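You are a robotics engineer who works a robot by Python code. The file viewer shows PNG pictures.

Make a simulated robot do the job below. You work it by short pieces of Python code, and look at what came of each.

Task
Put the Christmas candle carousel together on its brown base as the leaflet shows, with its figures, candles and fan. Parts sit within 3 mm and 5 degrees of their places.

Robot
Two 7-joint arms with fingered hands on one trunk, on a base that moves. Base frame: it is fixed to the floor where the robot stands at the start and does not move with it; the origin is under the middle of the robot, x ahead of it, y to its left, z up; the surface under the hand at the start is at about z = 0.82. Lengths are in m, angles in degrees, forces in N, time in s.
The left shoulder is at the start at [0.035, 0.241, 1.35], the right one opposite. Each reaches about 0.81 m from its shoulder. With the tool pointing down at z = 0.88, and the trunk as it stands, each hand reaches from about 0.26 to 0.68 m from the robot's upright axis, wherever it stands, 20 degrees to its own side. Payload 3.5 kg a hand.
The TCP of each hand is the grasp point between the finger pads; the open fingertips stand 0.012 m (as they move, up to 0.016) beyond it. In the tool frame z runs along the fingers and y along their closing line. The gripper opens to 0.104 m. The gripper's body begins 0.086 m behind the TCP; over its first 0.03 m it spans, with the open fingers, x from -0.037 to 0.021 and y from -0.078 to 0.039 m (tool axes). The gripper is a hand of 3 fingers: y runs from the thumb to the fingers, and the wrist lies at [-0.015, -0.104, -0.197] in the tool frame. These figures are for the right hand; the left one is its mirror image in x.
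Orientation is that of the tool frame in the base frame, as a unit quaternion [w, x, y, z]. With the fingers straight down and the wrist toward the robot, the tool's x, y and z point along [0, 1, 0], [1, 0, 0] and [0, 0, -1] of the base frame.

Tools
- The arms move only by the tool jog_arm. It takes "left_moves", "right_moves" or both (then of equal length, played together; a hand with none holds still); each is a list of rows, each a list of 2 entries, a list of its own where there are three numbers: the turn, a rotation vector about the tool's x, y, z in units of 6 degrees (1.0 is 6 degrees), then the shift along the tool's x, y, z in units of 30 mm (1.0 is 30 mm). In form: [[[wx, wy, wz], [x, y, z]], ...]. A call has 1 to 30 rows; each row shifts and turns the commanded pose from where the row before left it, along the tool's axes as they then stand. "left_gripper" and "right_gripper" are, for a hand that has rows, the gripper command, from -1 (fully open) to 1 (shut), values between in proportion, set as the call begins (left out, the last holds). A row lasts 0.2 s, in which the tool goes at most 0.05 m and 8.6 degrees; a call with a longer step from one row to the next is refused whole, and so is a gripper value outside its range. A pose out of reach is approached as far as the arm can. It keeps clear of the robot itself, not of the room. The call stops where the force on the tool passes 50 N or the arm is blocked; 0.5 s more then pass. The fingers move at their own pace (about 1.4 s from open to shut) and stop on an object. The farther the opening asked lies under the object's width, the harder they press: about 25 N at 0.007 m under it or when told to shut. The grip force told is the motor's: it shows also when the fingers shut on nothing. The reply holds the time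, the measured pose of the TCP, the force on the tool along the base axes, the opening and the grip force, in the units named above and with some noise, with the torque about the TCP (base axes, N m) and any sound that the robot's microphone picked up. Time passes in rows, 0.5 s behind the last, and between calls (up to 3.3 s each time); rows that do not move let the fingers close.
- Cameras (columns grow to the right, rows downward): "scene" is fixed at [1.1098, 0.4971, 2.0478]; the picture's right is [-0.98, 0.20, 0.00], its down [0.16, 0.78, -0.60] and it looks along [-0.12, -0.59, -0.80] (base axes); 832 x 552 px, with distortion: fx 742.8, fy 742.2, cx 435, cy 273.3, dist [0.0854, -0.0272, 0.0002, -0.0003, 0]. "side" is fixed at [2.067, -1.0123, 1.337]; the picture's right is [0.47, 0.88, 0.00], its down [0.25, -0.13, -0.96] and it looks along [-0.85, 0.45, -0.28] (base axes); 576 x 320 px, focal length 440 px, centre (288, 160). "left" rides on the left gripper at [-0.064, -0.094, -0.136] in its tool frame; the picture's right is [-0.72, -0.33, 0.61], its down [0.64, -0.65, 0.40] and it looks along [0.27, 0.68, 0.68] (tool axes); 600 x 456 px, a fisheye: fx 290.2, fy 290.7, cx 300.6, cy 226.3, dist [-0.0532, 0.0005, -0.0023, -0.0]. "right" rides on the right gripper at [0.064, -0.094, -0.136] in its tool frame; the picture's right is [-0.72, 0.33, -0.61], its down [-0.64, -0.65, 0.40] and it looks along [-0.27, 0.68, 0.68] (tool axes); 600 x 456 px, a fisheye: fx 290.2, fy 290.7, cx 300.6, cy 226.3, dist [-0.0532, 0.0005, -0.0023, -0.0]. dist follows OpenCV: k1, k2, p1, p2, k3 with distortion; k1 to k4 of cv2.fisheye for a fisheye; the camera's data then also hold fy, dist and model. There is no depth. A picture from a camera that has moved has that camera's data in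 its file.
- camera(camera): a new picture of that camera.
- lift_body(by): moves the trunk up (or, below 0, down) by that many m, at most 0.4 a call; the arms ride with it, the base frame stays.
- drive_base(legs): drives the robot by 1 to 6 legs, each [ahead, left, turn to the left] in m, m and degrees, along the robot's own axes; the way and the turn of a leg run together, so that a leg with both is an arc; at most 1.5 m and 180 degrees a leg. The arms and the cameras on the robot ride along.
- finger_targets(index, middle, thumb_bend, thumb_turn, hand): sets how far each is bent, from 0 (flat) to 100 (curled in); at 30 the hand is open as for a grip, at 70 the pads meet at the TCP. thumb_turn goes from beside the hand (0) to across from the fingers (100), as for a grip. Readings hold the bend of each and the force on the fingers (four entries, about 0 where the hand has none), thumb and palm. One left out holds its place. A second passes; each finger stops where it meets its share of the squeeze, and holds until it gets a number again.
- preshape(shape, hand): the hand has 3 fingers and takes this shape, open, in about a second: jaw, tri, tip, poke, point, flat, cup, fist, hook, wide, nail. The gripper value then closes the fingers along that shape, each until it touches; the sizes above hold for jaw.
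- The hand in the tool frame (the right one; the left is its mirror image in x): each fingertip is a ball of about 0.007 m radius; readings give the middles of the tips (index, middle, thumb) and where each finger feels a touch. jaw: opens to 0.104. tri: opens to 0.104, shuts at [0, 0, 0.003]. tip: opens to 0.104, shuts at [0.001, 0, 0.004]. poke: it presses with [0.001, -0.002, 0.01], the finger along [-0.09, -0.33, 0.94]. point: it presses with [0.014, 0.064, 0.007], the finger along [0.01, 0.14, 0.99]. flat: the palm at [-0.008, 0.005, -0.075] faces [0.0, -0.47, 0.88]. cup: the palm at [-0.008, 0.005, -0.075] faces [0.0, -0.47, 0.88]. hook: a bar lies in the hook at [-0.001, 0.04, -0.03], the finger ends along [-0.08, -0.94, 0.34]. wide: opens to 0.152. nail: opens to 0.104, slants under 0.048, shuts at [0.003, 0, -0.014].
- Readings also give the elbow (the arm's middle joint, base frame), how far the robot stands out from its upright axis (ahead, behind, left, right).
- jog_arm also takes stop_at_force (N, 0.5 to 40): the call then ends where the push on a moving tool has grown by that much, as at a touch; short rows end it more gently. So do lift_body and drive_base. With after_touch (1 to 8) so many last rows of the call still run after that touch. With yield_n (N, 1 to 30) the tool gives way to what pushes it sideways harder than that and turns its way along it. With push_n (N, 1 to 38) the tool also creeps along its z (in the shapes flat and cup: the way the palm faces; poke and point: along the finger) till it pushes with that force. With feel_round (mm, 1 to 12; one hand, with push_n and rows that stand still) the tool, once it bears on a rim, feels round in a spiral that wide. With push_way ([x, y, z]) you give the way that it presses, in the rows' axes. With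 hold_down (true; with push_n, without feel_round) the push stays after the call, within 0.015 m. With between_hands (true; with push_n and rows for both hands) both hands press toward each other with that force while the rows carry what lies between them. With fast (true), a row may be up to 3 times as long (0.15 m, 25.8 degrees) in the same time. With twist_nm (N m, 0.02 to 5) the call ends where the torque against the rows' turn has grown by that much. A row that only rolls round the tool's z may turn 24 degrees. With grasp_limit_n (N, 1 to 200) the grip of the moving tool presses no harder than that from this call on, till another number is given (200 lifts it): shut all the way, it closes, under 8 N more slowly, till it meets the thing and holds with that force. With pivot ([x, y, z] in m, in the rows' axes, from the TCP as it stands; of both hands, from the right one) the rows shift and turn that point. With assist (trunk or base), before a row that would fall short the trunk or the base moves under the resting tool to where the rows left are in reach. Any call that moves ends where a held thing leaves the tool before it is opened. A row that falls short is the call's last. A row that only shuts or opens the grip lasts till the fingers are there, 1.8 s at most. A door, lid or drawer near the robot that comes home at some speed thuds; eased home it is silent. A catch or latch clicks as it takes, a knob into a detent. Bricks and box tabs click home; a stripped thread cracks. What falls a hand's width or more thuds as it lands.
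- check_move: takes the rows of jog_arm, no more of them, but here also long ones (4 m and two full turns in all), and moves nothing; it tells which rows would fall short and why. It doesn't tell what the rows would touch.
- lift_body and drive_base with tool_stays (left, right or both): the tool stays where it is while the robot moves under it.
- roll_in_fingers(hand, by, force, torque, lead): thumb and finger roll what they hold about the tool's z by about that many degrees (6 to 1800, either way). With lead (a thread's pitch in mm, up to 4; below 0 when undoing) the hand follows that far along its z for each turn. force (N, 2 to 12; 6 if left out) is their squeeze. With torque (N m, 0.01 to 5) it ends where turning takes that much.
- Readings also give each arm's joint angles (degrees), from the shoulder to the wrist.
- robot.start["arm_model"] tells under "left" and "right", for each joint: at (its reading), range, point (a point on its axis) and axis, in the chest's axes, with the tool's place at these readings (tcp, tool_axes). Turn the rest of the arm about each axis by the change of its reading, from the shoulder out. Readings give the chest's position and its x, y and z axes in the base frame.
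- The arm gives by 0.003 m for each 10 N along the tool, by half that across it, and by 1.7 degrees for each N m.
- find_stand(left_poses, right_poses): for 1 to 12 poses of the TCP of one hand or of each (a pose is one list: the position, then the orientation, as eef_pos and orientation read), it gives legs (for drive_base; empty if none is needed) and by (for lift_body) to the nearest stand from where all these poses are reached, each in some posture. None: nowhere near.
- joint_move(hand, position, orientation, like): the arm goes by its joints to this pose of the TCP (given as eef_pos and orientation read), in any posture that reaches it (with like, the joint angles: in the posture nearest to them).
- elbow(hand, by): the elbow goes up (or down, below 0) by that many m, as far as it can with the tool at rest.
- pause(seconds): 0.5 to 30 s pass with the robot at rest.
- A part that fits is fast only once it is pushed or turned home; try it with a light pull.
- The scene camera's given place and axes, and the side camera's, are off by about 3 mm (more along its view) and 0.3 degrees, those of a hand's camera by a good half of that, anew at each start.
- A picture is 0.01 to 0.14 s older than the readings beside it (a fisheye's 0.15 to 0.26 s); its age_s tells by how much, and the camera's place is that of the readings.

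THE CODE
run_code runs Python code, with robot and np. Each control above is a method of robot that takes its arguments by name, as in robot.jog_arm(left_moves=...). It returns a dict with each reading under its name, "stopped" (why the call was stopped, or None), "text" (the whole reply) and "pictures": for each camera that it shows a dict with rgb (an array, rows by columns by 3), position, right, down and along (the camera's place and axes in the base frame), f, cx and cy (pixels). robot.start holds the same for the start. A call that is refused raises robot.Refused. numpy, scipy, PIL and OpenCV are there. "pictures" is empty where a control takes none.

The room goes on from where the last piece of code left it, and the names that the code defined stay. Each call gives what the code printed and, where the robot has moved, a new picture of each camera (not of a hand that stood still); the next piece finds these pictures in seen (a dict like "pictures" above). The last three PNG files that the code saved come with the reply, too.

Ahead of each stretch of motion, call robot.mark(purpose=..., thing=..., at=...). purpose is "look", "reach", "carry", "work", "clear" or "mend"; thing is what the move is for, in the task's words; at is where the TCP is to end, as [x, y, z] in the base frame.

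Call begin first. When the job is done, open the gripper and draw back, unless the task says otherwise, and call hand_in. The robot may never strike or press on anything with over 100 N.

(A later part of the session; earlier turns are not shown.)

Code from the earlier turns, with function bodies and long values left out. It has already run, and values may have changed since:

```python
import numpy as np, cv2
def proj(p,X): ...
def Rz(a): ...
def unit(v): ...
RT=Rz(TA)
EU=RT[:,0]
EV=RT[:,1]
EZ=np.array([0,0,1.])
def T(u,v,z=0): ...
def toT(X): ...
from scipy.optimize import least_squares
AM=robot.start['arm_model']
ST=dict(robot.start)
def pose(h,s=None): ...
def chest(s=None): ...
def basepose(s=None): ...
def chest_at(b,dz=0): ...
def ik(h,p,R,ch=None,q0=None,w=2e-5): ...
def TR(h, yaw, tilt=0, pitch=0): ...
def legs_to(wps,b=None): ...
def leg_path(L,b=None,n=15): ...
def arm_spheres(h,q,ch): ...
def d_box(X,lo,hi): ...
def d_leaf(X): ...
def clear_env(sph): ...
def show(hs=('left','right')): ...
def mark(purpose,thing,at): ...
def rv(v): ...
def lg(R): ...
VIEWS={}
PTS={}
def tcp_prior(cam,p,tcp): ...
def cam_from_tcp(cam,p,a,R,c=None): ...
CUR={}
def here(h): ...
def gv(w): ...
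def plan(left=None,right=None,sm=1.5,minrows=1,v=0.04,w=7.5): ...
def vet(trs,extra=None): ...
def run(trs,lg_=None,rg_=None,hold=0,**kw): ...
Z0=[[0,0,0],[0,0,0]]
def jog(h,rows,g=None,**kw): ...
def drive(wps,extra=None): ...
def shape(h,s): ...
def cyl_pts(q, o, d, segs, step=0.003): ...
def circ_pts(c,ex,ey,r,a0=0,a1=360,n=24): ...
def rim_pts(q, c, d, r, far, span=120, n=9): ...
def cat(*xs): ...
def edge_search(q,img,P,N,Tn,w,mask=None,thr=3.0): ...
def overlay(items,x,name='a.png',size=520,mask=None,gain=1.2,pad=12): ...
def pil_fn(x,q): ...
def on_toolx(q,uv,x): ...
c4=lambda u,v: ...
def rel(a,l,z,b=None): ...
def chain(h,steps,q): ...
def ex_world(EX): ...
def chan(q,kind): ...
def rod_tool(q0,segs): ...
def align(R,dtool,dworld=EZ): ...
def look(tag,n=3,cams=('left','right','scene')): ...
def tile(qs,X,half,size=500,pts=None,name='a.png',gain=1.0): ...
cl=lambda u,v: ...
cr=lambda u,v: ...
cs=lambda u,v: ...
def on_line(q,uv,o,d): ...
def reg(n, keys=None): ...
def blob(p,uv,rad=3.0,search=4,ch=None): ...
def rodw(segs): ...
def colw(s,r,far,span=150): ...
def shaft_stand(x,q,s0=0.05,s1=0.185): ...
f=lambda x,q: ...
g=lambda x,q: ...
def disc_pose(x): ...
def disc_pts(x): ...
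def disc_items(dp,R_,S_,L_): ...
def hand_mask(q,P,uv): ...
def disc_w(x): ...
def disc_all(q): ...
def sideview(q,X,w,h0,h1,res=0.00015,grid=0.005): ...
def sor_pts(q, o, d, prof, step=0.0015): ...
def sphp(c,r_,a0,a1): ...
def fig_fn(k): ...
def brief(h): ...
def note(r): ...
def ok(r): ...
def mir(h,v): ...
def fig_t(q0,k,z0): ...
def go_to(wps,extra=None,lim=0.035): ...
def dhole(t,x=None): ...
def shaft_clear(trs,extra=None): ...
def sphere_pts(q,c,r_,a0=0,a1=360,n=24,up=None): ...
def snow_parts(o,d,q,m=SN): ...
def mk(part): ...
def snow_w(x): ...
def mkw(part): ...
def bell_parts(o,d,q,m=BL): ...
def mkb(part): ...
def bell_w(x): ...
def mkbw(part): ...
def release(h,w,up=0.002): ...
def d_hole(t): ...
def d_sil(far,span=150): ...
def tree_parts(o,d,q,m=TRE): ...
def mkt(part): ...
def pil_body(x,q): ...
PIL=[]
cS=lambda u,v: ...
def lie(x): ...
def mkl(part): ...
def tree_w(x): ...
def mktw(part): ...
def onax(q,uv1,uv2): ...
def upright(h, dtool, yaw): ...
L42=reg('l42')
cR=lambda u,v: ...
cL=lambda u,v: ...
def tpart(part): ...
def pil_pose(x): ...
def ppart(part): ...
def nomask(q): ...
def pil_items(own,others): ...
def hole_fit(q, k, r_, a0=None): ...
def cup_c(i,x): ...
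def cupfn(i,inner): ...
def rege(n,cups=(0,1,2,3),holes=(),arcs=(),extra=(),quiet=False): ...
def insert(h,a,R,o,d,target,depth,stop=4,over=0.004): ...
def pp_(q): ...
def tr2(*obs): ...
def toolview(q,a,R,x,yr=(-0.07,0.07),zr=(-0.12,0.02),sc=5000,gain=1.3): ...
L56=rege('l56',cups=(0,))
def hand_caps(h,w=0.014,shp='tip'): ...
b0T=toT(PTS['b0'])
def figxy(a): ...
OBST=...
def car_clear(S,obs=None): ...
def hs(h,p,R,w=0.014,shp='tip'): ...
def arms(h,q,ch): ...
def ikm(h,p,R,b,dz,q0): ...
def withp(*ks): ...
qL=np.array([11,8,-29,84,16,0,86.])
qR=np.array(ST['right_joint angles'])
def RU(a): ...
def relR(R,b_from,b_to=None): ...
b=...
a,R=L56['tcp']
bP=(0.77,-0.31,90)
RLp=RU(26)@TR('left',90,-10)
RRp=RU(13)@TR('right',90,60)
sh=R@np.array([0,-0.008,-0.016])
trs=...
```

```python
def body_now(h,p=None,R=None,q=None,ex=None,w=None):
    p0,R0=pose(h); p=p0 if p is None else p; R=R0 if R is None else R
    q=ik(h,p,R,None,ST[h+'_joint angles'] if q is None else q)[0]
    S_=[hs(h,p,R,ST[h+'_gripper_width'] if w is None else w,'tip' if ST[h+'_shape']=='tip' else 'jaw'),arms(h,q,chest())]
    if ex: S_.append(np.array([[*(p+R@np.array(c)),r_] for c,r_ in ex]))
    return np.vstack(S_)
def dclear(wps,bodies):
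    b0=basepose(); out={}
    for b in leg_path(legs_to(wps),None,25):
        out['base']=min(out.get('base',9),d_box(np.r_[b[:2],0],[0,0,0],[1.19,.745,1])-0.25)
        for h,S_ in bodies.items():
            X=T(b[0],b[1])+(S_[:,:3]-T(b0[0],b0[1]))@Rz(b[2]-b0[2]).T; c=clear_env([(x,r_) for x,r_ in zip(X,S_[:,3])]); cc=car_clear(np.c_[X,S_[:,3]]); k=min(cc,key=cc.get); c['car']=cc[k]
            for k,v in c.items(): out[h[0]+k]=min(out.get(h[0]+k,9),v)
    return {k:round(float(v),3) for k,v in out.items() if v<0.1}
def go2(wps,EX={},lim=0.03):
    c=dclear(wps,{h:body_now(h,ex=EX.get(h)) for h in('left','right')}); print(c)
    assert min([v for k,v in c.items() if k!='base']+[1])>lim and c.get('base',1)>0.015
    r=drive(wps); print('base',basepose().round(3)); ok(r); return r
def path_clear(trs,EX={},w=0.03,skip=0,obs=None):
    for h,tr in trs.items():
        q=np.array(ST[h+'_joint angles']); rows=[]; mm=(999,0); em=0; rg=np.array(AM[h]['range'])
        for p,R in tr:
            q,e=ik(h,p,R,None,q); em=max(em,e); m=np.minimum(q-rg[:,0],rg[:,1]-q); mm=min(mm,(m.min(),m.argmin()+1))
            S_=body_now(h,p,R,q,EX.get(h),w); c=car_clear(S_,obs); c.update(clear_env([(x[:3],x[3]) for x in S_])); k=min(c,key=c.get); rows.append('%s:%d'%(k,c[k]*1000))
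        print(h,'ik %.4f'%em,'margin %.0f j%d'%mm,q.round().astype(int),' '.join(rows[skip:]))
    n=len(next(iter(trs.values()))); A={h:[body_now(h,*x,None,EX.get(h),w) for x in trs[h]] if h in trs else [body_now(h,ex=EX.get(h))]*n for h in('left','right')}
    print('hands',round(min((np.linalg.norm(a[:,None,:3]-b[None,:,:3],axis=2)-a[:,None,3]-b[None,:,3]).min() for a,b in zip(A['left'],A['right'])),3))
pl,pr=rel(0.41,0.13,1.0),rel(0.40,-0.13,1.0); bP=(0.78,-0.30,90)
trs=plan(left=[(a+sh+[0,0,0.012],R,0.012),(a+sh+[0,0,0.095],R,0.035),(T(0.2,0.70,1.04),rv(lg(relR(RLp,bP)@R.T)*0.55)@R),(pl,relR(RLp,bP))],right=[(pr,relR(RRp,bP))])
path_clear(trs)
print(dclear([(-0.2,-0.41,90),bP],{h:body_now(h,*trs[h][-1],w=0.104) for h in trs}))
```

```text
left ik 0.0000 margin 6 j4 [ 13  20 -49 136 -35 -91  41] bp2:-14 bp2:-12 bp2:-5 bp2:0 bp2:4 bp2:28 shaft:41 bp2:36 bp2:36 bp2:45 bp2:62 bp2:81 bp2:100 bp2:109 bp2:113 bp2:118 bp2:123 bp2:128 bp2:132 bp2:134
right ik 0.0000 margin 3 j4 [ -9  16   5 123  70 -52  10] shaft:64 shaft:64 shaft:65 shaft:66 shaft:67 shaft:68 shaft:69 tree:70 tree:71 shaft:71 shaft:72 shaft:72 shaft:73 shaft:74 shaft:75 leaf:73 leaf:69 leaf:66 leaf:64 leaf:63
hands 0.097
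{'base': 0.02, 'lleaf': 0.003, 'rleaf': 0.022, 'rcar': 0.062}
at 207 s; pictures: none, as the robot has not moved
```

```python
pl,pr=rel(0.39,0.08,1.0),rel(0.39,-0.16,1.0); bP=(0.78,-0.31,90)
def mkp():
    CUR['left']=(a,R)
    return plan(left=[(a+sh+[0,0,0.012],R,0.012),(a+sh+[0,0,0.095],R,0.035),(T(0.2,0.68,1.04),rv(lg(relR(RLp,bP)@R.T)*0.55)@R),(pl,relR(RLp,bP))],right=[(pr,relR(RRp,bP))])
trs=mkp(); path_clear(trs)
c=dclear([(-0.2,-0.41,90),bP],{h:body_now(h,*trs[h][-1],w=0.036) for h in trs}); print(c)
assert c.get('lleaf',1)>0.035 and c.get('rleaf',1)>0.035
mark('clear','pillar',pl)
r=jog('left',[Z0,Z0],gv(0.032)); brief('left')
assert max(ST['left_finger forces'])<1.5
trs=mkp(); r=run(trs); show()
```

```text
left ik 0.0000 margin 8 j4 [ 12  11 -56 133 -44 -95  40] bp2:-14 bp2:-12 bp2:-5 bp2:0 bp2:4 bp2:28 shaft:39 bp2:37 bp2:34 bp2:40 bp2:53 bp2:70 bp2:85 bp2:92 bp2:94 bp2:99 bp2:105 bp2:111 bp2:117 bp2:120
right ik 0.0000 margin 3 j4 [-12  17  11 123  76 -55   6] shaft:64 shaft:65 shaft:67 shaft:69 tree:71 tree:73 tree:75 tree:77 tree:79 tree:81 tree:83 leaf:79 leaf:73 leaf:67 leaf:61 leaf:56 leaf:52 leaf:48 leaf:45 leaf:44
hands 0.097
{'base': 0.02, 'lleaf': 0.048, 'rleaf': 0.043}
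left w 0.0346 g 0.1 ff [0.1, 0.0, 0.0, 0.1, 0.0, 0.0] tips [[-0.0063, 0.0224, 0.0047], [0.011, 0.023, 0.0043], [0.0, -0.0249, 0.0033]] touch None F [-0.4  0.1  0.2]
left miss mm [3.5 2.5 1.1] deg [-1.1 -0.  -0.4]
right miss mm [-0.4 -1.7 -0.4] deg [-0.1  0.2 -0.1]
t 211.7 stop None base [-0.27   0.594 -0.7  ] chest z 1.2819
left [0.1242 0.6719 1.0011] y [ 0.898 -0.008  0.439] z [ 0.435  0.148 -0.888] w 0.034 g 0.0 F [-0.3 -0.8  0.7] q [  20   16  -62  133  -38 -100   48]
right [0.1175 0.4277 0.9996] y [ 0.975 -0.013  0.221] z [ 0.123  0.863 -0.489] w 0.0353 g 0.1 F [ 0.5 -0.2 -0.1] q [-12  20   9 123  77 -52   7]
at 212 s; pictures: scene, right, left, side
```

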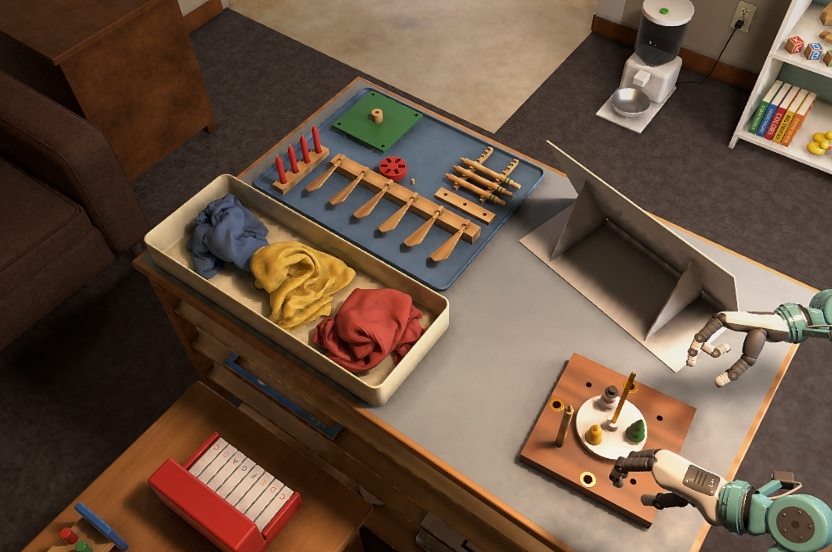

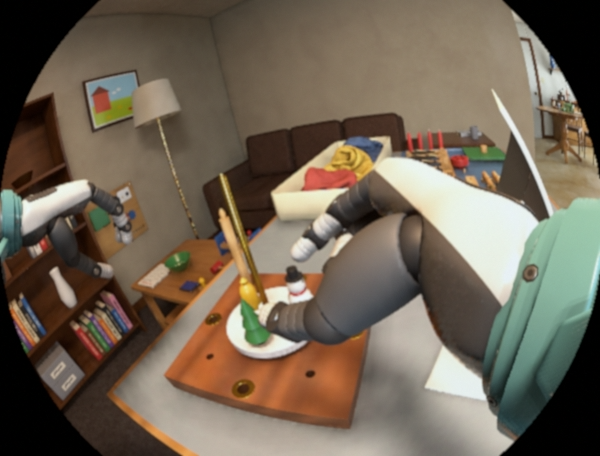

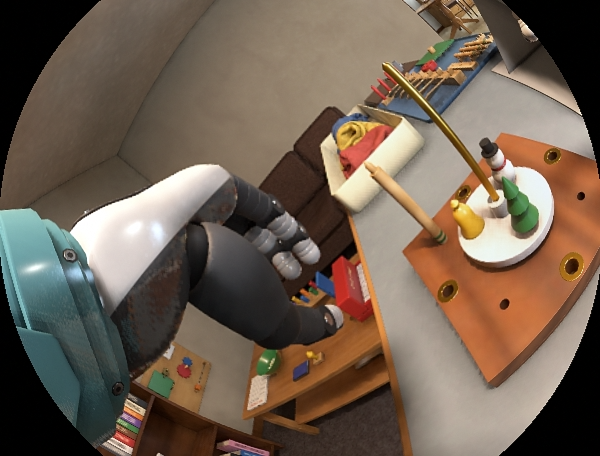

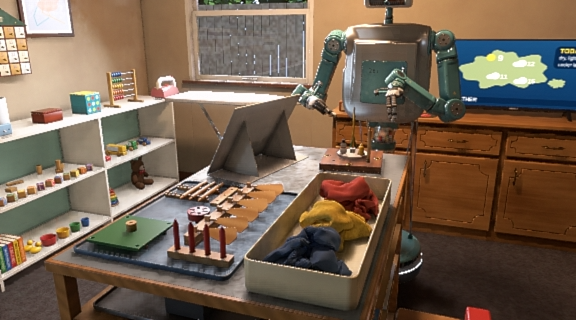

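```python
mark('reach','pillar',T(0.7745,0.1164,0.844))
r=go2([(-0.2,-0.41,90),bP]); show()
```

```text
{'base': 0.02, 'lleaf': 0.047, 'rleaf': 0.042}
{'cut short': 'leg 1'}
base [ 0.788 -0.327 89.   ]
t 222.3 stop None base [ 0.788 -0.327 89.   ] chest z 1.2834
left [0.7176 0.0663 1.0021] y [0.015 0.899 0.438] z [-0.144  0.436 -0.889] w 0.034 g 0.1 F [ 0.6 -0.4  0. ] q [  20   16  -62  133  -38 -100   48]
right [0.9601 0.0564 1.0004] y [0.022 0.975 0.222] z [-0.863  0.13  -0.489] w 0.0353 g 0.1 F [ 0.4  0.3 -0.3] q [-12  20   9 123  77 -52   7]
at 222 s; pictures: scene, right, left, side
```

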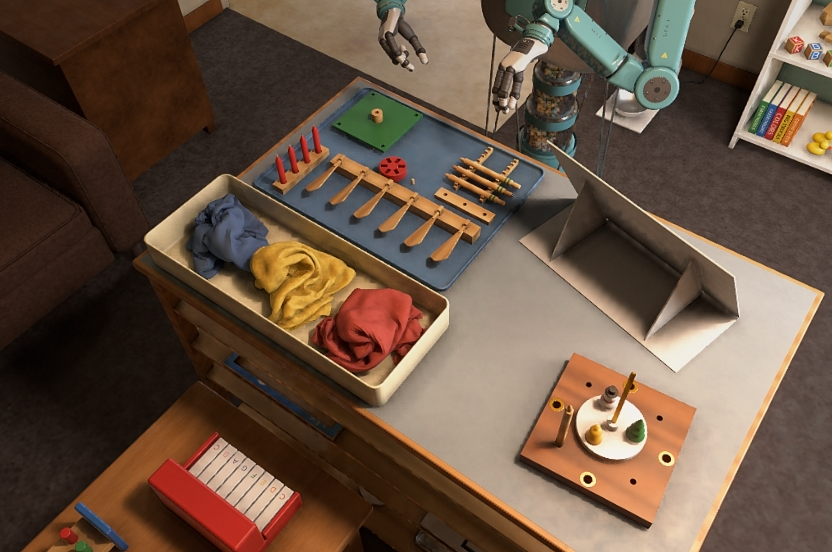

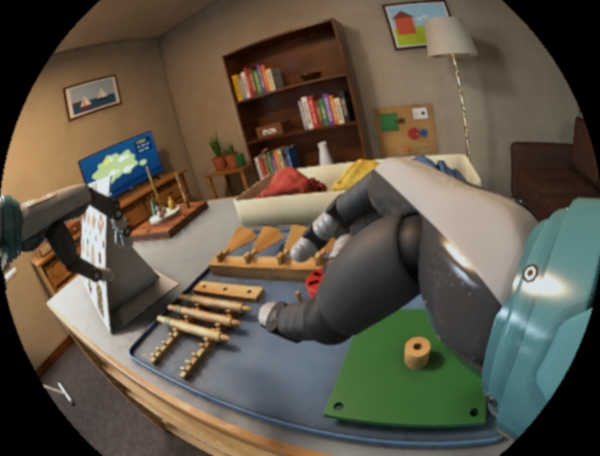

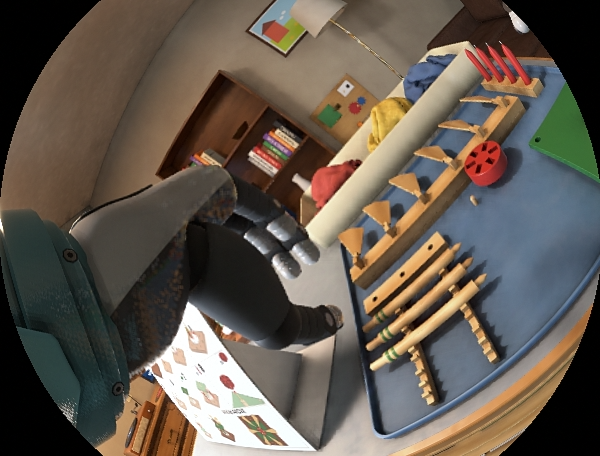

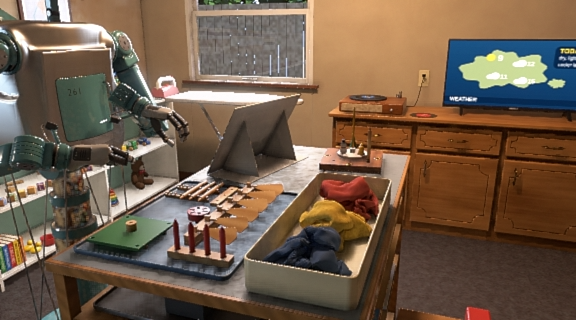

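```python
RRp=RU(13)@TR('right',90,60); TPr=np.array([0.0003,-0.0004,0.0035])
gR=T(0.7745,0.1164,0.8438)-RRp@TPr; hv=gR-RRp[:,2]*0.03+[0,0,0.004]
trs=plan(right=[(hv-RRp[:,2]*0.04+[0,0,0.015],RRp),(hv,RRp,0.02)]); path_clear(trs)
mark('reach','pillar',gR)
shape('left','tip')
trs=plan(right=[(hv-RRp[:,2]*0.04+[0,0,0.015],RRp),(hv,RRp,0.02)],left=[(T(0.71,0.075,0.985),RLp)])
r=run(trs,gv(0.018),gv(0.018),hold=2); ok(r); show(); brief('right'); brief('left')
l,r_,s=look('57',3); L57,R57,s57=l,r_,s
def tray_pil(i,x=None):
    return np.array([0.636,PIL[i][0]+(0.636-0.72)*PIL[i][2],PIL[i][1]]),unit(EU+PIL[i][2]*EV)
def hpart(part):
    def fn(x,q):
        o=T(x[0],x[1],x[2]); d=unit(EU+x[3]*EV+x[4]*EZ)
        if part=='body': return cyl_pts(q,o,d,[(0.066,0.11,.007,.007),(0.133,0.144,.007,.007)],0.002)
        if part=='pin': return cyl_pts(q,o,d,[(0.149,0.153,.004,.004),(0.155,0.160,.0036,.0016)],0.0012)
        if part=='ten': return cyl_pts(q,o,d,[(0.003,0.017,.005,.005)],0.0015)
        if part=='sh': return rim_pts(q,o+0.1465*d,d,0.007,(o+0.1465*d-q['position'])@d<0,150,12)
        if part=='rings': return cat(*[(lambda P,N,Tn:(P,np.tile(sg*d,(len(P),1)),Tn))(*rim_pts(q,o+s*d,d,0.0071,False,110,6)) for s,sg in((0.0258,-1),(0.0298,1),(0.0342,-1),(0.0382,1))])
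    return fn
xh1=np.array([0.636,0.1171,0.8438,-0.0089,0])
tile([L57,R57],T(0.76,0.13,0.844),0.06,750,lambda q:np.vstack([hpart(p_)(xh1,q)[0] for p_ in('body','pin','ten','sh','rings')]),'a.png',1.1)
```

```text
right ik 0.0000 margin 21 j4 [  1   1 -11  88  73 -37 -19] table:167 table:159 table:140 table:118 table:96 table:75 table:58 table:46 table:34 table:30
hands 0.116
[[-0.0011, 0.056, 0.0023], [0.0102, -0.0027, -0.0432], [0.0006, -0.058, 0.0011]] [32.0, 90.0, 34.0, 98.0]
left miss mm [-0.3 -0.3 -1.6] deg [-0.3 -0.  -0.1]
right miss mm [-0.1  1.7 -1.1] deg [-0.   0.1 -0.3]
t 225.7 stop None base [ 0.788 -0.327 89.   ] chest z 1.2816
left [0.7097 0.0747 0.9834] y [0.002 0.901 0.434] z [-0.173  0.427 -0.887] w 0.0161 g 0.0 F [-0.1  0.5 -0.4] q [ 20  17 -61 130 -39 -98  50]
right [0.8035 0.1148 0.8629] y [0.005 0.974 0.225] z [-0.866  0.117 -0.486] w 0.0173 g 0.0 F [-0.1  0.4  0. ] q [  5  13 -26  88  80 -23 -11]
right w 0.0173 g 0.0 ff [0.0, 0.0, 0.0, 0.1, 0.0, 0.0] tips [[0.0006, 0.0159, 0.0041], [-0.0088, -0.0041, -0.0468], [0.0001, -0.0169, 0.0031]] touch None F [-0.  -0.2  0.3]
left w 0.0161 g 0.0 ff [0.0, 0.0, 0.0, 0.1, 0.1, 0.0] tips [[0.0002, 0.0156, 0.0037], [0.0096, -0.0033, -0.0467], [-0.0003, -0.017, 0.0031]] touch None F [-0.4 -0.  -0.4]
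tile l57 (np.int64(396), np.int64(219)) 6.25
tile r57 (np.int64(179), np.int64(207)) 4.87
at 226 s; pictures: scene, right, left, side, a.png
```

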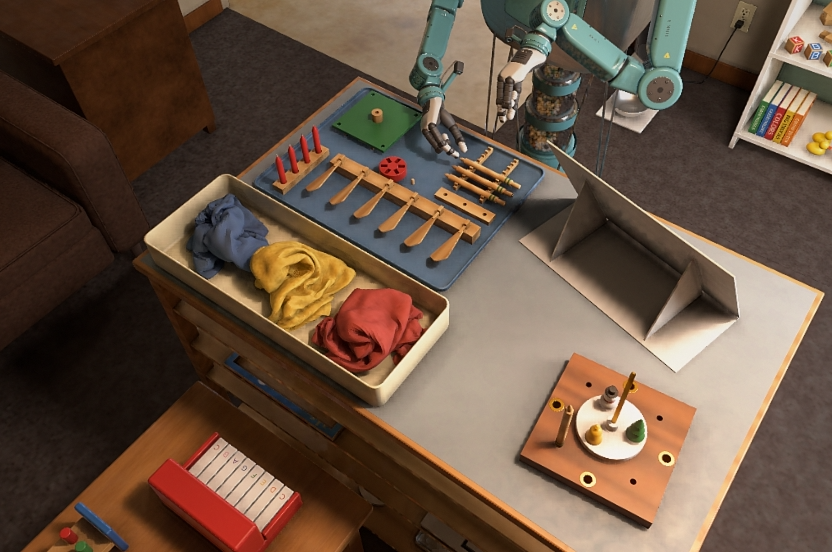

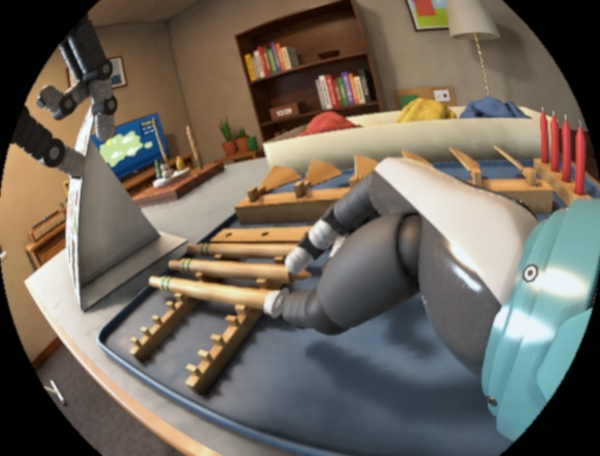

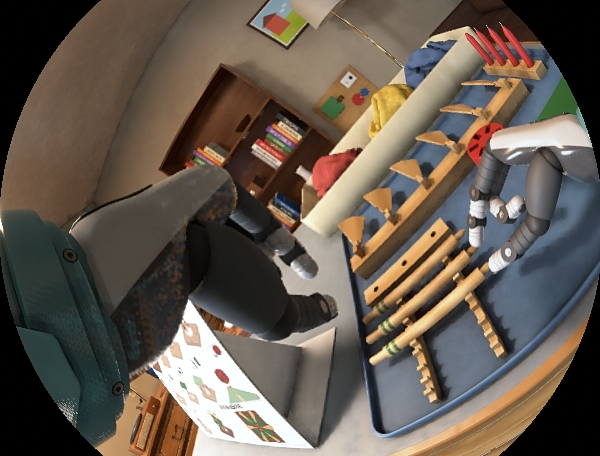

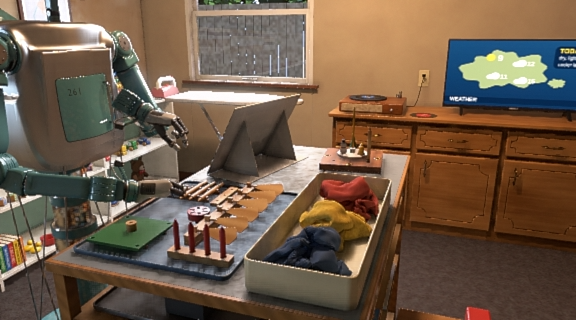

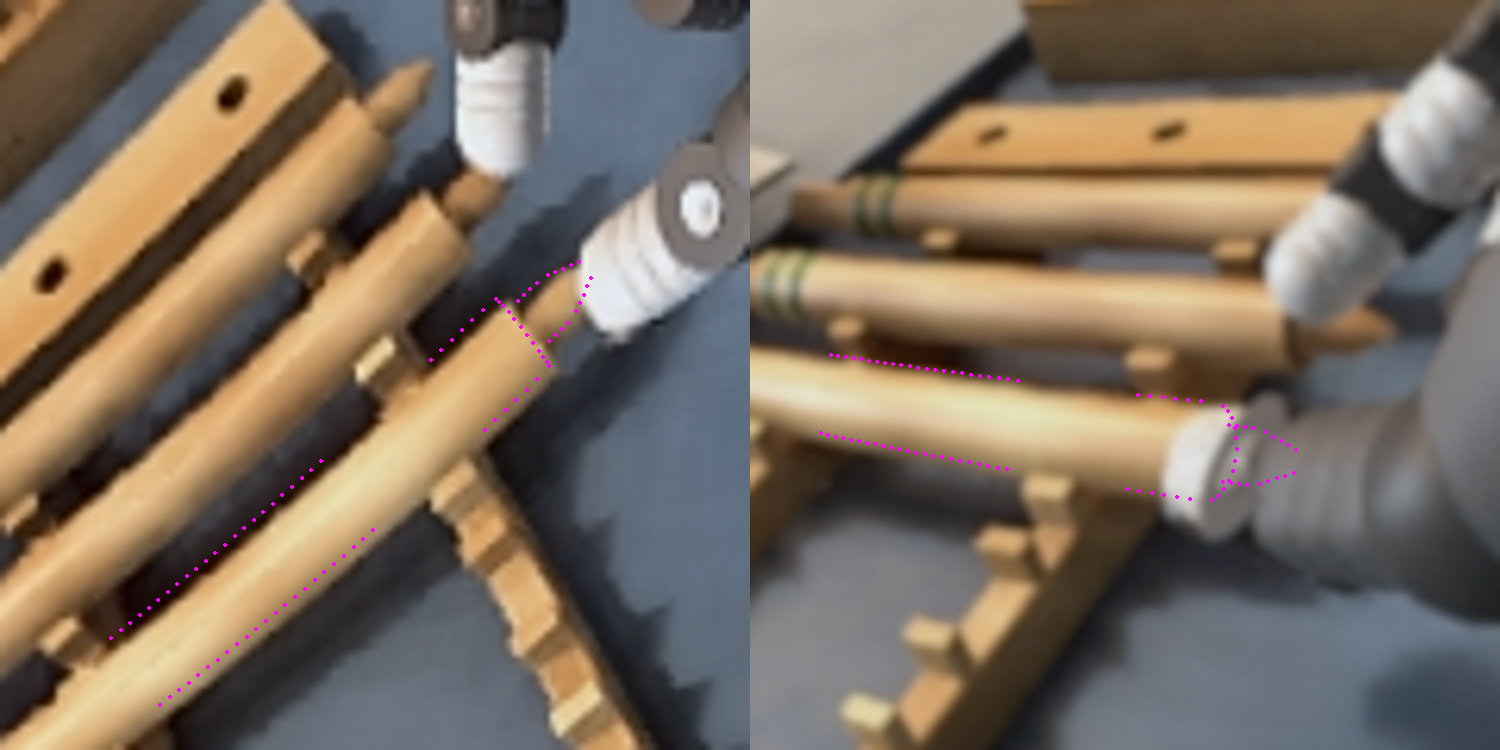

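```python
def jfit(names,items,x0=(),sig=(),ws=(4,2.5,1.5),sp=0.0011,sr=0.13,quiet=False):
    # joint fit of hand poses (views in names) and x; items: (view name or fixed view, kind, fn(x,q,Q), masked, weight)
    pri={n:tcp_prior(VIEWS[n]['cam'],VIEWS[n]['p'],VIEWS[n]['tcp']) for n in names}; nx=len(x0)
    def views(z):
        Q={}
        for i,n in enumerate(names):
            d=z[nx+6*i:nx+6*i+6]; a0,R0=pri[n]; v=VIEWS[n]; t=(a0+d[:3],R0@rv(d[3:])); q=cam_from_tcp(v['cam'],v['p'],*t); q.update(tcp=t,hand=v['cam'],tips=v['tips'],name=n); Q[n]=q
        return Q
    z0=np.r_[x0,np.zeros(6*len(names))]; sg=np.r_[sig,np.tile([sp]*3+[np.radians(sr)]*3,len(names))]; z=z0.copy()
    getq=lambda it,Q:Q[it[0]] if isinstance(it[0],str) else it[0]
    Q=views(z); cache={}; ims=[]
    for it in items:
        key=(id(getq(it,Q)['rgb']),it[1])
        if key not in cache: cache[key]=chan(getq(it,Q),it[1])
        ims.append(cache[key])
    for w in ws:
        Q=views(z); E=[edge_search(getq(it,Q),im,*it[2](z[:nx],getq(it,Q),Q),w*(0.6 if not isinstance(it[0],str) and w>2 else 1),hand_mask if it[3] else None) for it,im in zip(items,ims)]
        def parts(z):
            Q=views(z); return [((proj(getq(it,Q),it[2](z[:nx],getq(it,Q),Q)[0])-e[0])*e[1]).sum(1)[e[2]] for it,e in zip(items,E)]
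        def f(z): return np.concatenate([p/0.55*(it[4] if len(it)>4 else 1) for p,it in zip(parts(z),items)])
        def g(z):
            r_=f(z); r_=np.sign(r_)*1.3*np.sqrt(np.log1p((r_/1.3)**2)); return np.r_[r_,(z-z0)/sg]
        s_=least_squares(g,z,x_scale=sg,max_nfev=25); z=s_.x
    sd=np.sqrt(np.diag(np.linalg.pinv(s_.jac.T@s_.jac))); Q=views(z)
    if not quiet:
        print('jfit',['%d/%d'%((np.abs(p)<0.7).sum(),len(e[2])) for p,e in zip(parts(z),E)])
        for i,n in enumerate(names): d=z[nx+6*i:nx+6*i+6]; print(' ',n,(d[:3]@RT*1000).round(1),np.degrees(d[3:]).round(2),'sd',(sd[nx+6*i:nx+6*i+3]*1000).round(1))
        if nx: print('  x',z[:nx].round(4),'sd',sd[:nx].round(4))
    return z[:nx],Q
def jshow(items,x,Q,name='a.png',size=600,gain=1.2):
    its=[(Q[it[0]] if isinstance(it[0],str) else it[0],it[1],(lambda x_,q,it=it:it[2](x_,q,Q))) for it in items]; overlay(its,x,name,size,None,gain)
def fx(fn,xv): return lambda x,q,Q:fn(xv,q)
def XH(i): return np.array([0.636,PIL[i][0]-0.084*PIL[i][2],PIL[i][1],PIL[i][2],0])
def tipball(n,i,span=150):
    def fn(x,q,Q):
        a,R=Q[n]['tcp']; tp_=Q[n]['tips'][i]; c=a+R@tp_; v=unit(c-q['position']); ax=R@unit([0,-0.62,0.78] if i<2 else [0,0.4,0.92]); ex=unit(ax-(ax@v)*v)
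        return circ_pts(c,ex,np.cross(v,ex),0.007,-span/2,span/2,12)
    return fn
its=[]
for i in(1,2,3):
    its+=[('l57','RB',fx(hpart('body'),XH(i)),0),('l57','GR',fx(hpart('rings'),XH(i)),0),('l57','col',fx(hpart('sh'),XH(i)),0),('r57','col',fx(hpart('body'),XH(i)),1),('r57','GR',fx(hpart('rings'),XH(i)),0)]
its+=[('l57','RB',fx(hpart('pin'),XH(3)),0),('l57','RB',fx(hpart('ten'),XH(1)),0),('l57','B',tipball('r57',0),0),('l57','B',tipball('r57',2),0)]
x,Q=jfit(['l57','r57'],its,ws=(5,3,2,1.5)); jshow(its,x,Q,size=800)
```

```text
jfit ['58/58', '24/24', '12/12', '51/58', '10/24', '58/58', '24/24', '12/12', '53/58', '16/24', '58/58', '24/24', '11/12', '50/58', '13/24', '18/18', '20/20', '9/12', '7/12']
  l57 [-0.3  1.6  0.9] [-0.    0.19  0.05] sd [0.3 0.3 0.3]
  r57 [-0.2  0.7  0.2] [-0.19 -0.02 -0.08] sd [0.2 0.3 0.3]
at 226 s; pictures: a.png
```

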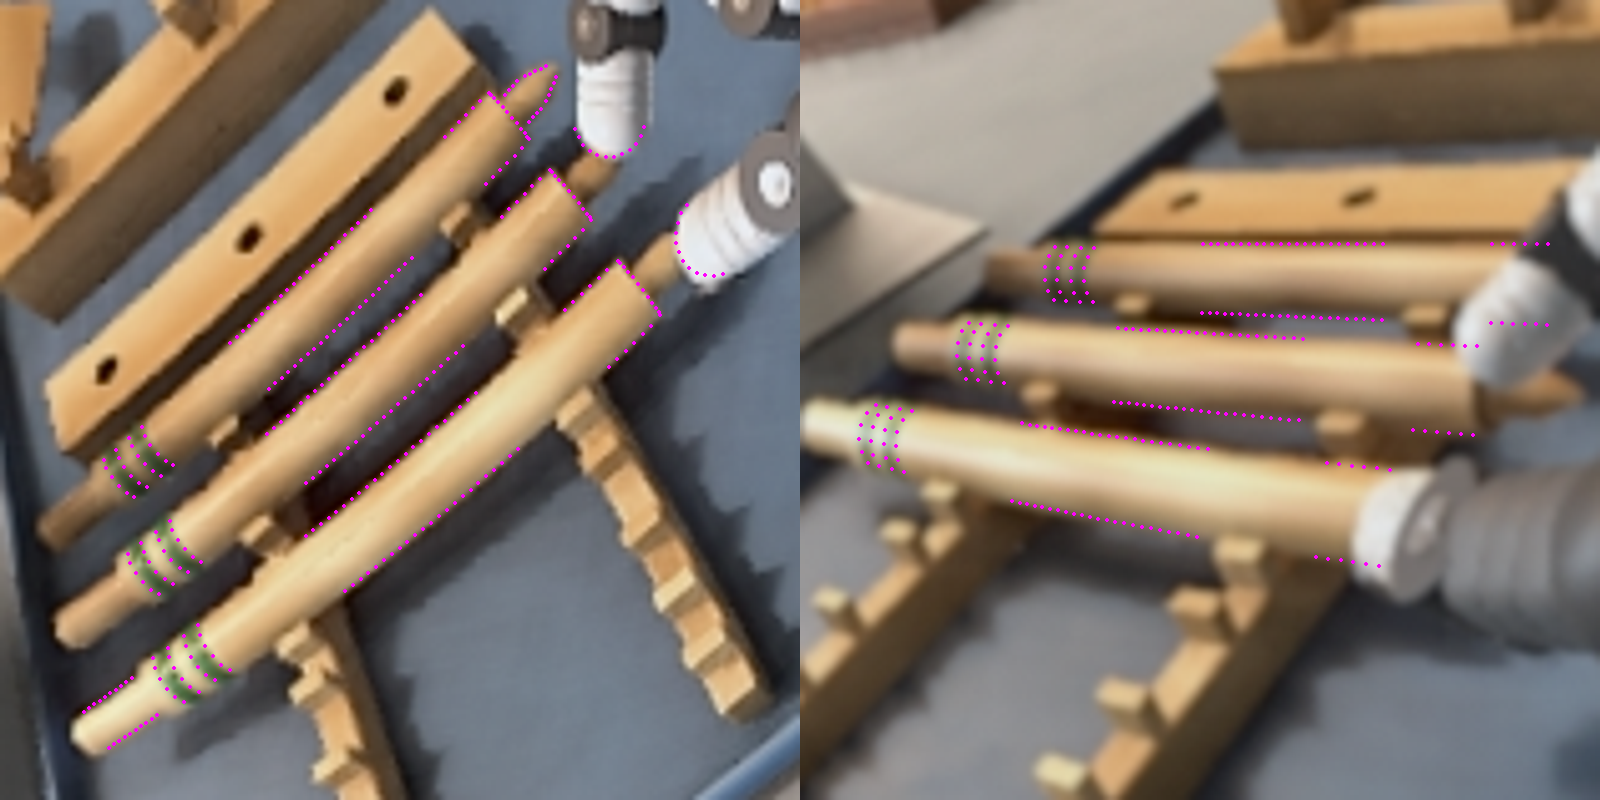

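```python
CUR['right']=Q['r57']['tcp']; gR=T(0.7742,0.1159,0.8438)-RRp@TPr
trs=plan(right=[(gR-RRp[:,2]*0.012+[0,0,0.001],RRp,0.005),(gR,RRp,0.005)],sm=1)
r=run(trs,hold=1,stop_at_force=3); brief('right')
l,r_,s=look('58',3)
def tray_items(ln,rn,ps,tips=None):
    its=[]
    for i in ps:
        for n in(ln,rn): its+=[(n,'col',fx(hpart('body'),XH(i)),1),(n,'GR',fx(hpart('rings'),XH(i)),1)]
    if tips: its+=[(tips[0],'B',tipball(tips[1],0),0,0.7),(tips[0],'B',tipball(tips[1],2),0,0.7)]
    return its
its=tray_items('l58','r58',(1,2,3),('l58','r58')); x,Q=jfit(['l58','r58'],its); jshow(its,x,Q,size=750)
a,R=Q['r58']['tcp']; print('pinch centre',toT(a+R@TPr))
```

```text
right miss mm [ 1.4 -2.  -0. ] deg [-0.1  0.1  0.4]
right w 0.0173 g 0.1 ff [0.0, 0.1, 0.1, 0.0, 0.0, 0.0] tips [[0.0006, 0.0159, 0.0041], [-0.0088, -0.0041, -0.0468], [0.0001, -0.0169, 0.0031]] touch None F [ 0.1  0.6 -0.4]
jfit ['57/58', '24/24', '40/58', '13/24', '51/58', '24/24', '28/58', '17/24', '53/58', '24/24', '30/58', '15/24', '9/12', '5/12']
  l58 [-0.3  1.8  1. ] [ 0.08  0.16 -0.07] sd [0.3 0.5 0.5]
  r58 [1.2 1.3 0.6] [-0.47 -0.02 -0.38] sd [0.2 0.4 0.2]
pinch centre [0.7763 0.116  0.8448]
at 228 s; pictures: scene, right, side, a.png
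```

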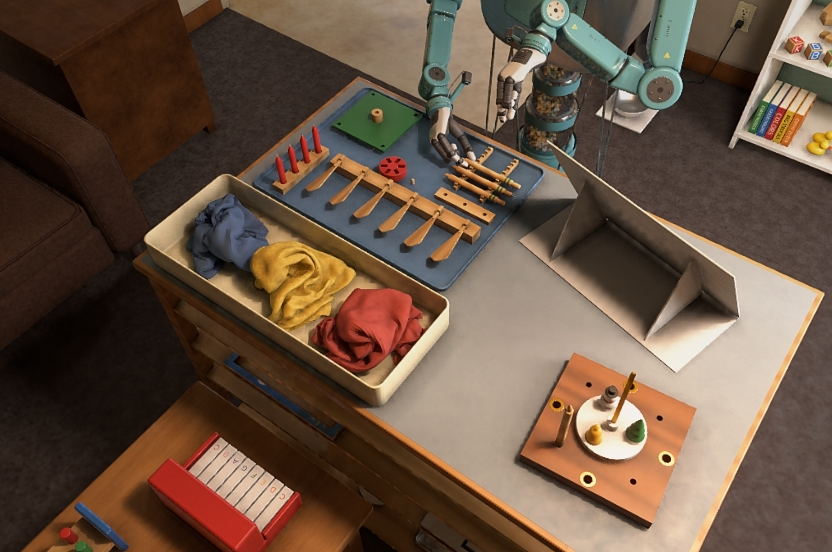

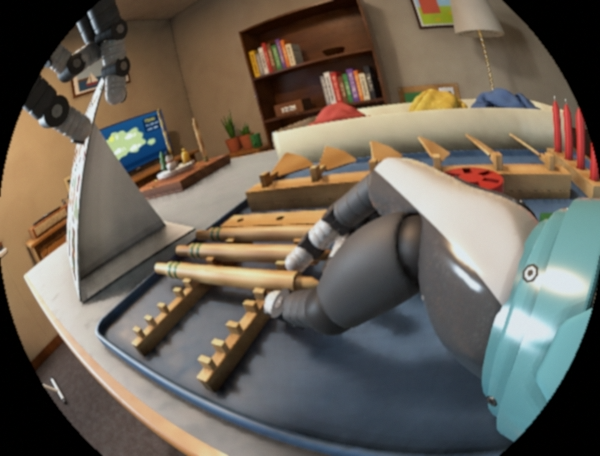

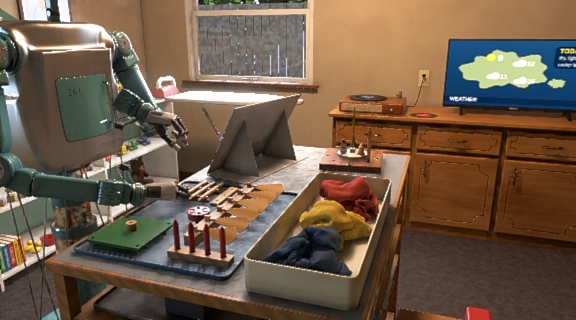

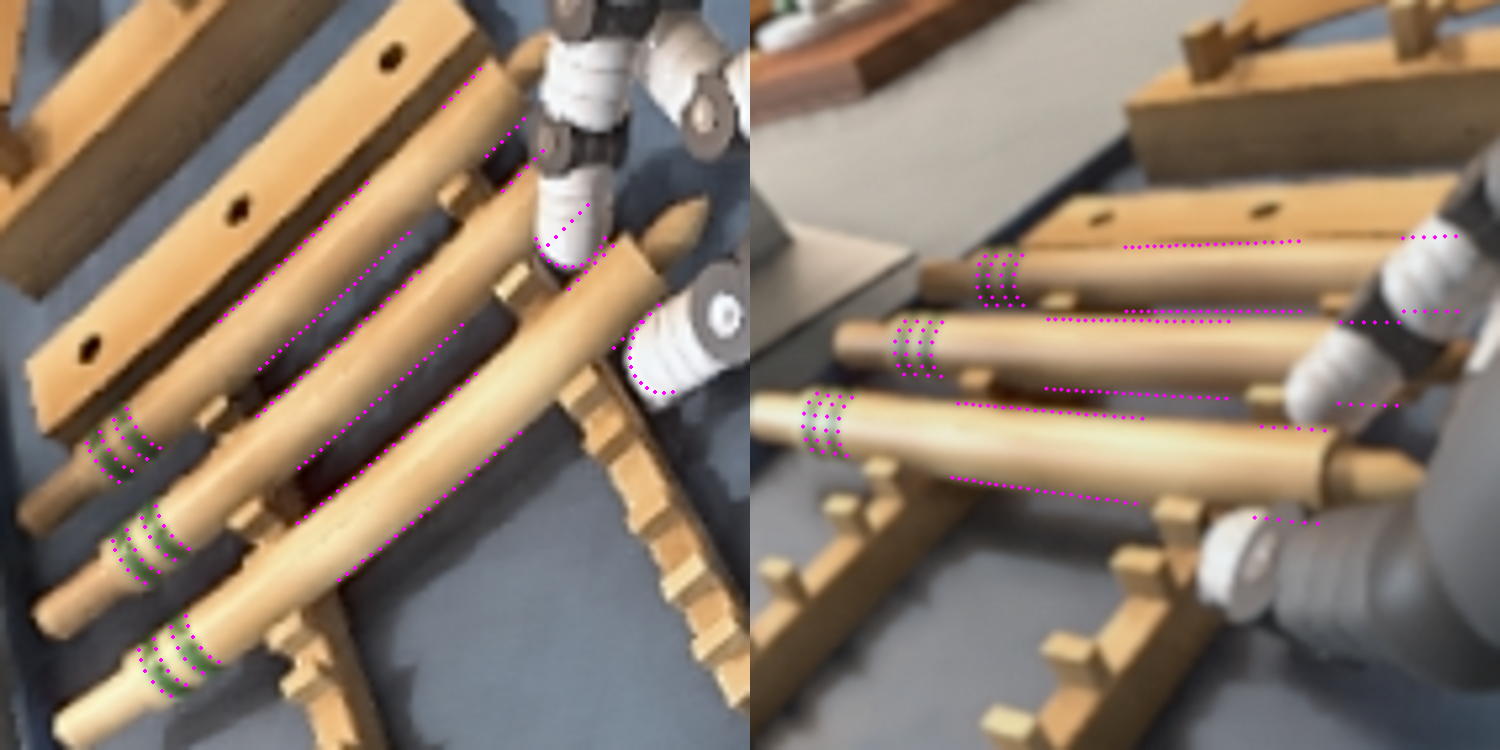

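```python
a58,R58_=Q['r58']['tcp']
r=jog('right',[Z0],1.0,grasp_limit_n=15); brief('right'); ok(r)
assert 0.008<ST['right_gripper_width']<0.016
mark('carry','pillar',a58+[0,0,0.05]); CUR['right']=(a58,R58_)
trs=plan(right=[(a58+[0,0,0.012],R58_,0.006),(a58+[0,0,0.045]-0.005*EV,R58_,0.018)],sm=1)
r=run(trs,hold=1); brief('right')
l,r_,s=look('59',3); L59,R59=l,r_
tile([l,r_],T(0.715,0.112,0.885),0.1,750,None,'a.png',1.1)
```

```text
right w 0.0119 g 15.0 ff [13.6, 0.0, 0.0, 0.0, 13.3, 0.0] tips [[0.0003, 0.011, 0.0025], [-0.0086, -0.0033, -0.0525], [0.0004, -0.0121, 0.0021]] touch [[0.0014, 0.0061, 0.0034], None, [0.0001, -0.0067, 0.0032]] F [-0.1  0.   0.1]
right miss mm [-1.1 -2.2 -2. ] deg [-0.7 -0.2  0.2]
right w 0.0118 g 14.8 ff [13.4, 0.0, 0.0, 0.0, 13.5, 0.0] tips [[0.0003, 0.011, 0.0025], [-0.0089, -0.0024, -0.0579], [0.0004, -0.0121, 0.0021]] touch [[0.0013, 0.0078, 0.0036], None, [-0.0005, -0.0077, 0.0035]] F [-0.9  1.4 -0.5]
tile l59 (np.int64(294), np.int64(196)) 3.44
tile r59 (np.int64(96), np.int64(151)) 3.024
at 230 s; pictures: scene, right, side, a.png
```

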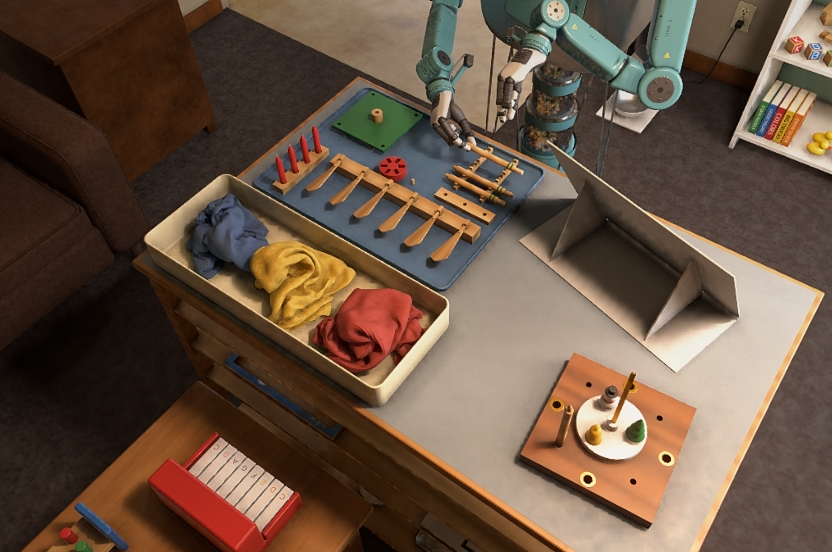

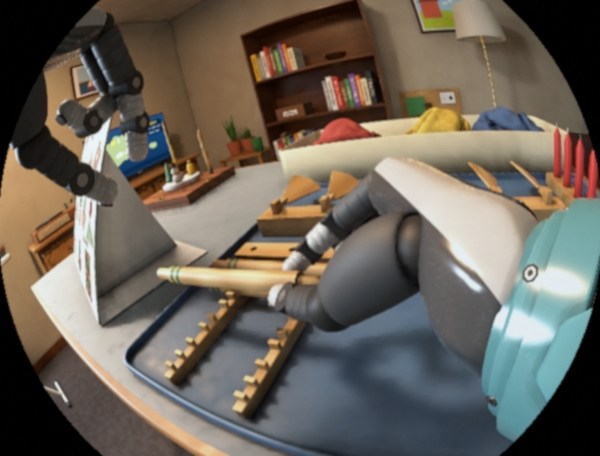

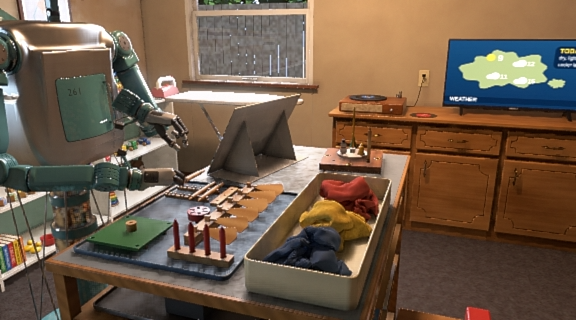

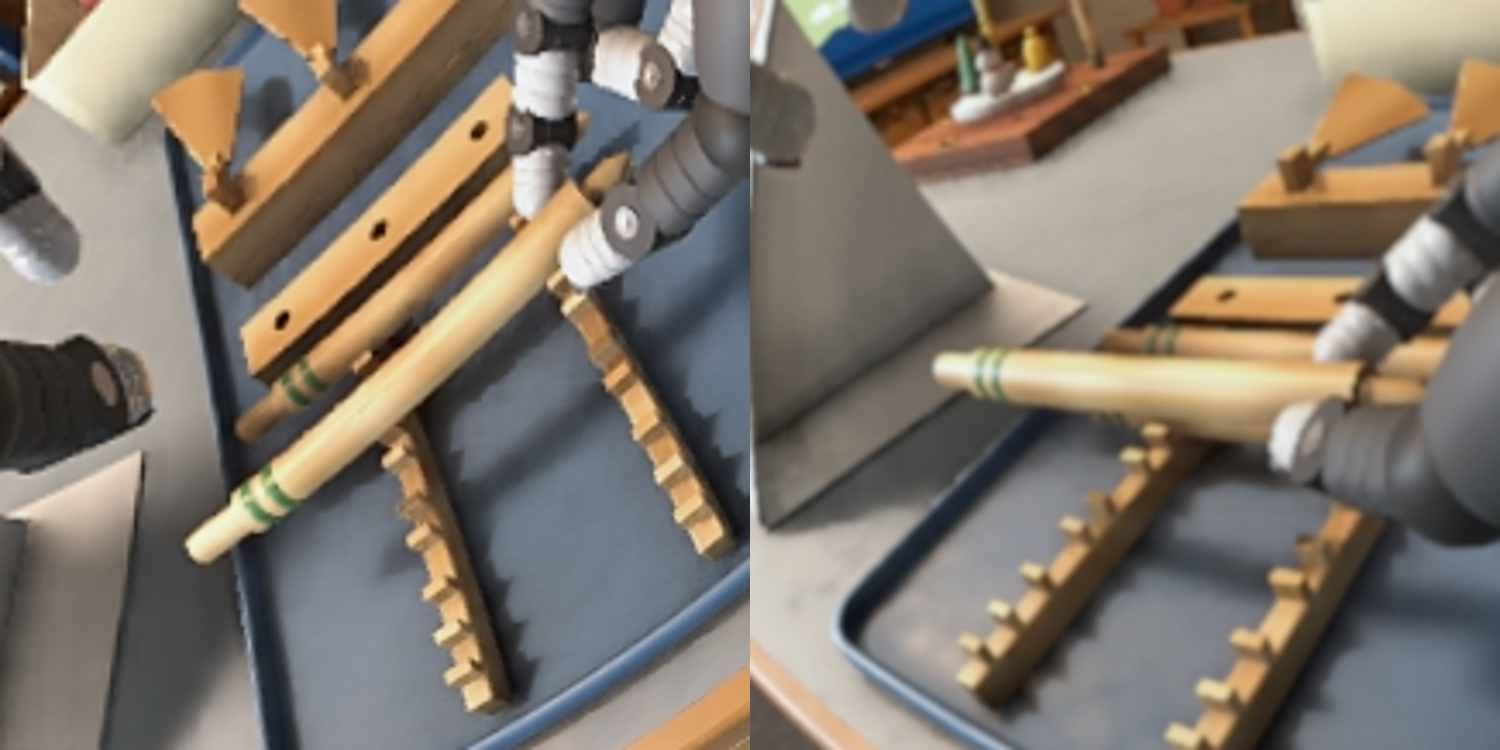

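```python
PD={'right':R58_.T@unit(EU-0.0089*EV+0.03*EZ)}; TPl=np.array([0,-0.0007,0.0032])
def pil_ex(h,s0=0.14): return [(np.array([0,0,0.0035])+PD[h]*(s_-s0),0.008) for s_ in np.linspace(0.007,0.155,9)]
EX={'right':pil_ex('right')}
b=basepose(); Rc=upright('right',PD['right'],b[2]+55); print((RT.T@Rc).round(2))
a,R=here('right'); pr=rel(0.39,-0.16,1.02)
gL=T(0.7742,0.1471,0.8438)-RLp@TPl; hv=gL-RLp[:,2]*0.03
mid=rv(lg(Rc@R.T)*0.35)@R
trs=plan(right=[(T(0.87,0.085,0.97),mid),(pr,Rc)],left=[(here('left')[0]+[0,0,0.002],None,0.0004),(hv-RLp[:,2]*0.04,RLp,0.025),(hv,RLp,0.015)])
path_clear(trs,EX,0.016); print('foot',[toT(p+R_@EX['right'][0][0]).round(3).tolist() for p,R_ in trs['right'][::3]])
```

```text
[[-0.52 -0.81  0.28]
 [-0.71  0.59  0.38]
 [-0.47 -0.   -0.88]]
left ik 0.0000 margin 14 j4 [ 23   6 -64  94 -42 -80  67] table:147 table:147 table:147 table:148 table:148 table:148 table:147 table:137 table:122 table:107 table:92 table:77 table:64 table:52 table:41 table:37
right ik 0.0000 margin 1 j4 [ 29  41 -40 143  26 -88  -2] table:55 table:56 table:58 table:60 table:63 table:66 table:64 table:58 table:53 table:49 table:47 table:46 table:47 table:50 table:53 table:55
hands 0.065
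foot [[0.643, 0.111, 0.883], [0.692, 0.088, 0.889], [0.766, 0.066, 0.893], [0.83, 0.057, 0.878], [0.901, 0.057, 0.875], [0.956, 0.061, 0.884]]
at 230 s; pictures: none, as the robot has not moved
```

```python
PD['left']=RLp.T@EU; EX['left']=pil_ex('left'); bQ=(-0.27,0.58,0)
for ah,la,z,yw in((0.36,-0.27,1.0,55),(0.37,-0.22,1.0,65),(0.36,-0.24,1.01,70),(0.34,-0.30,1.01,55),(0.38,-0.2,1.01,75)):
    Rc=upright('right',PD['right'],b[2]+yw); p=rel(ah,la,z); q,e,m,j=ikm('right',p,Rc,b,-0.07,np.array([29,41,-40,143,26,-88,-2.]))
    print(ah,la,z,yw,q.round().astype(int),'m %.0f'%m,dclear([(-0.2,-0.41,90),bQ],{'right':body_now('right',p,Rc,q,EX['right'],0.012)}))
for ah,la,z,yw in((0.35,0.08,1.04,22),(0.33,0.1,1.04,22),(0.35,0.1,1.03,15)):
    Rc=upright('left',PD['left'],b[2]+yw); p=rel(ah,la,z); q,e,m,j=ikm('left',p,Rc,b,-0.07,np.array([-2,20,-38,97,15,9,87.]))
    print(ah,la,z,yw,q.round().astype(int),'m %.0f'%m,dclear([(-0.2,-0.41,90),bQ],{'left':body_now('left',p,Rc,q,EX['left'],0.012)}))
```

```text
0.36 -0.27 1.0 55 [ 16  80 -37 144  33 -51   8] m 0 {'base': 0.02, 'rleaf': 0.058, 'rtable': 0.036, 'rcar': 0.093}
0.37 -0.22 1.0 65 [ 16  65 -32 142  41 -60 -11] m 2 {'base': 0.02, 'rleaf': 0.052, 'rtable': 0.036, 'rcar': 0.045}
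0.36 -0.24 1.01 70 [ 19  78 -35 142  49 -47 -14] m 2 {'base': 0.02, 'rleaf': 0.067, 'rtable': 0.046, 'rcar': 0.069}
0.34 -0.3 1.01 55 [-17  47  15 144  51 -72 -32] m 0 {'base': 0.02, 'rleaf': 0.059, 'rtable': 0.046}
0.38 -0.2 1.01 75 [ 21  61 -31 138  52 -61 -25] m 6 {'base': 0.02, 'rleaf': 0.047, 'rtable': 0.046, 'rcar': 0.029}
0.35 0.08 1.04 22 [-23  26 -19 138   9 -22  89] m 6 {'base': 0.02, 'lleaf': 0.068, 'ltable': 0.078, 'lcar': 0.053}
0.33 0.1 1.04 22 [-29  30 -15 140  11 -18  89] m 4 {'base': 0.02, 'lleaf': 0.082, 'ltable': 0.078, 'lcar': 0.069}
0.35 0.1 1.03 15 [-19  41 -20 133  19 -13  92] m 11 {'base': 0.02, 'lleaf': 0.06, 'ltable': 0.068, 'lcar': 0.053}
at 230 s; pictures: none, as the robot has not moved
```

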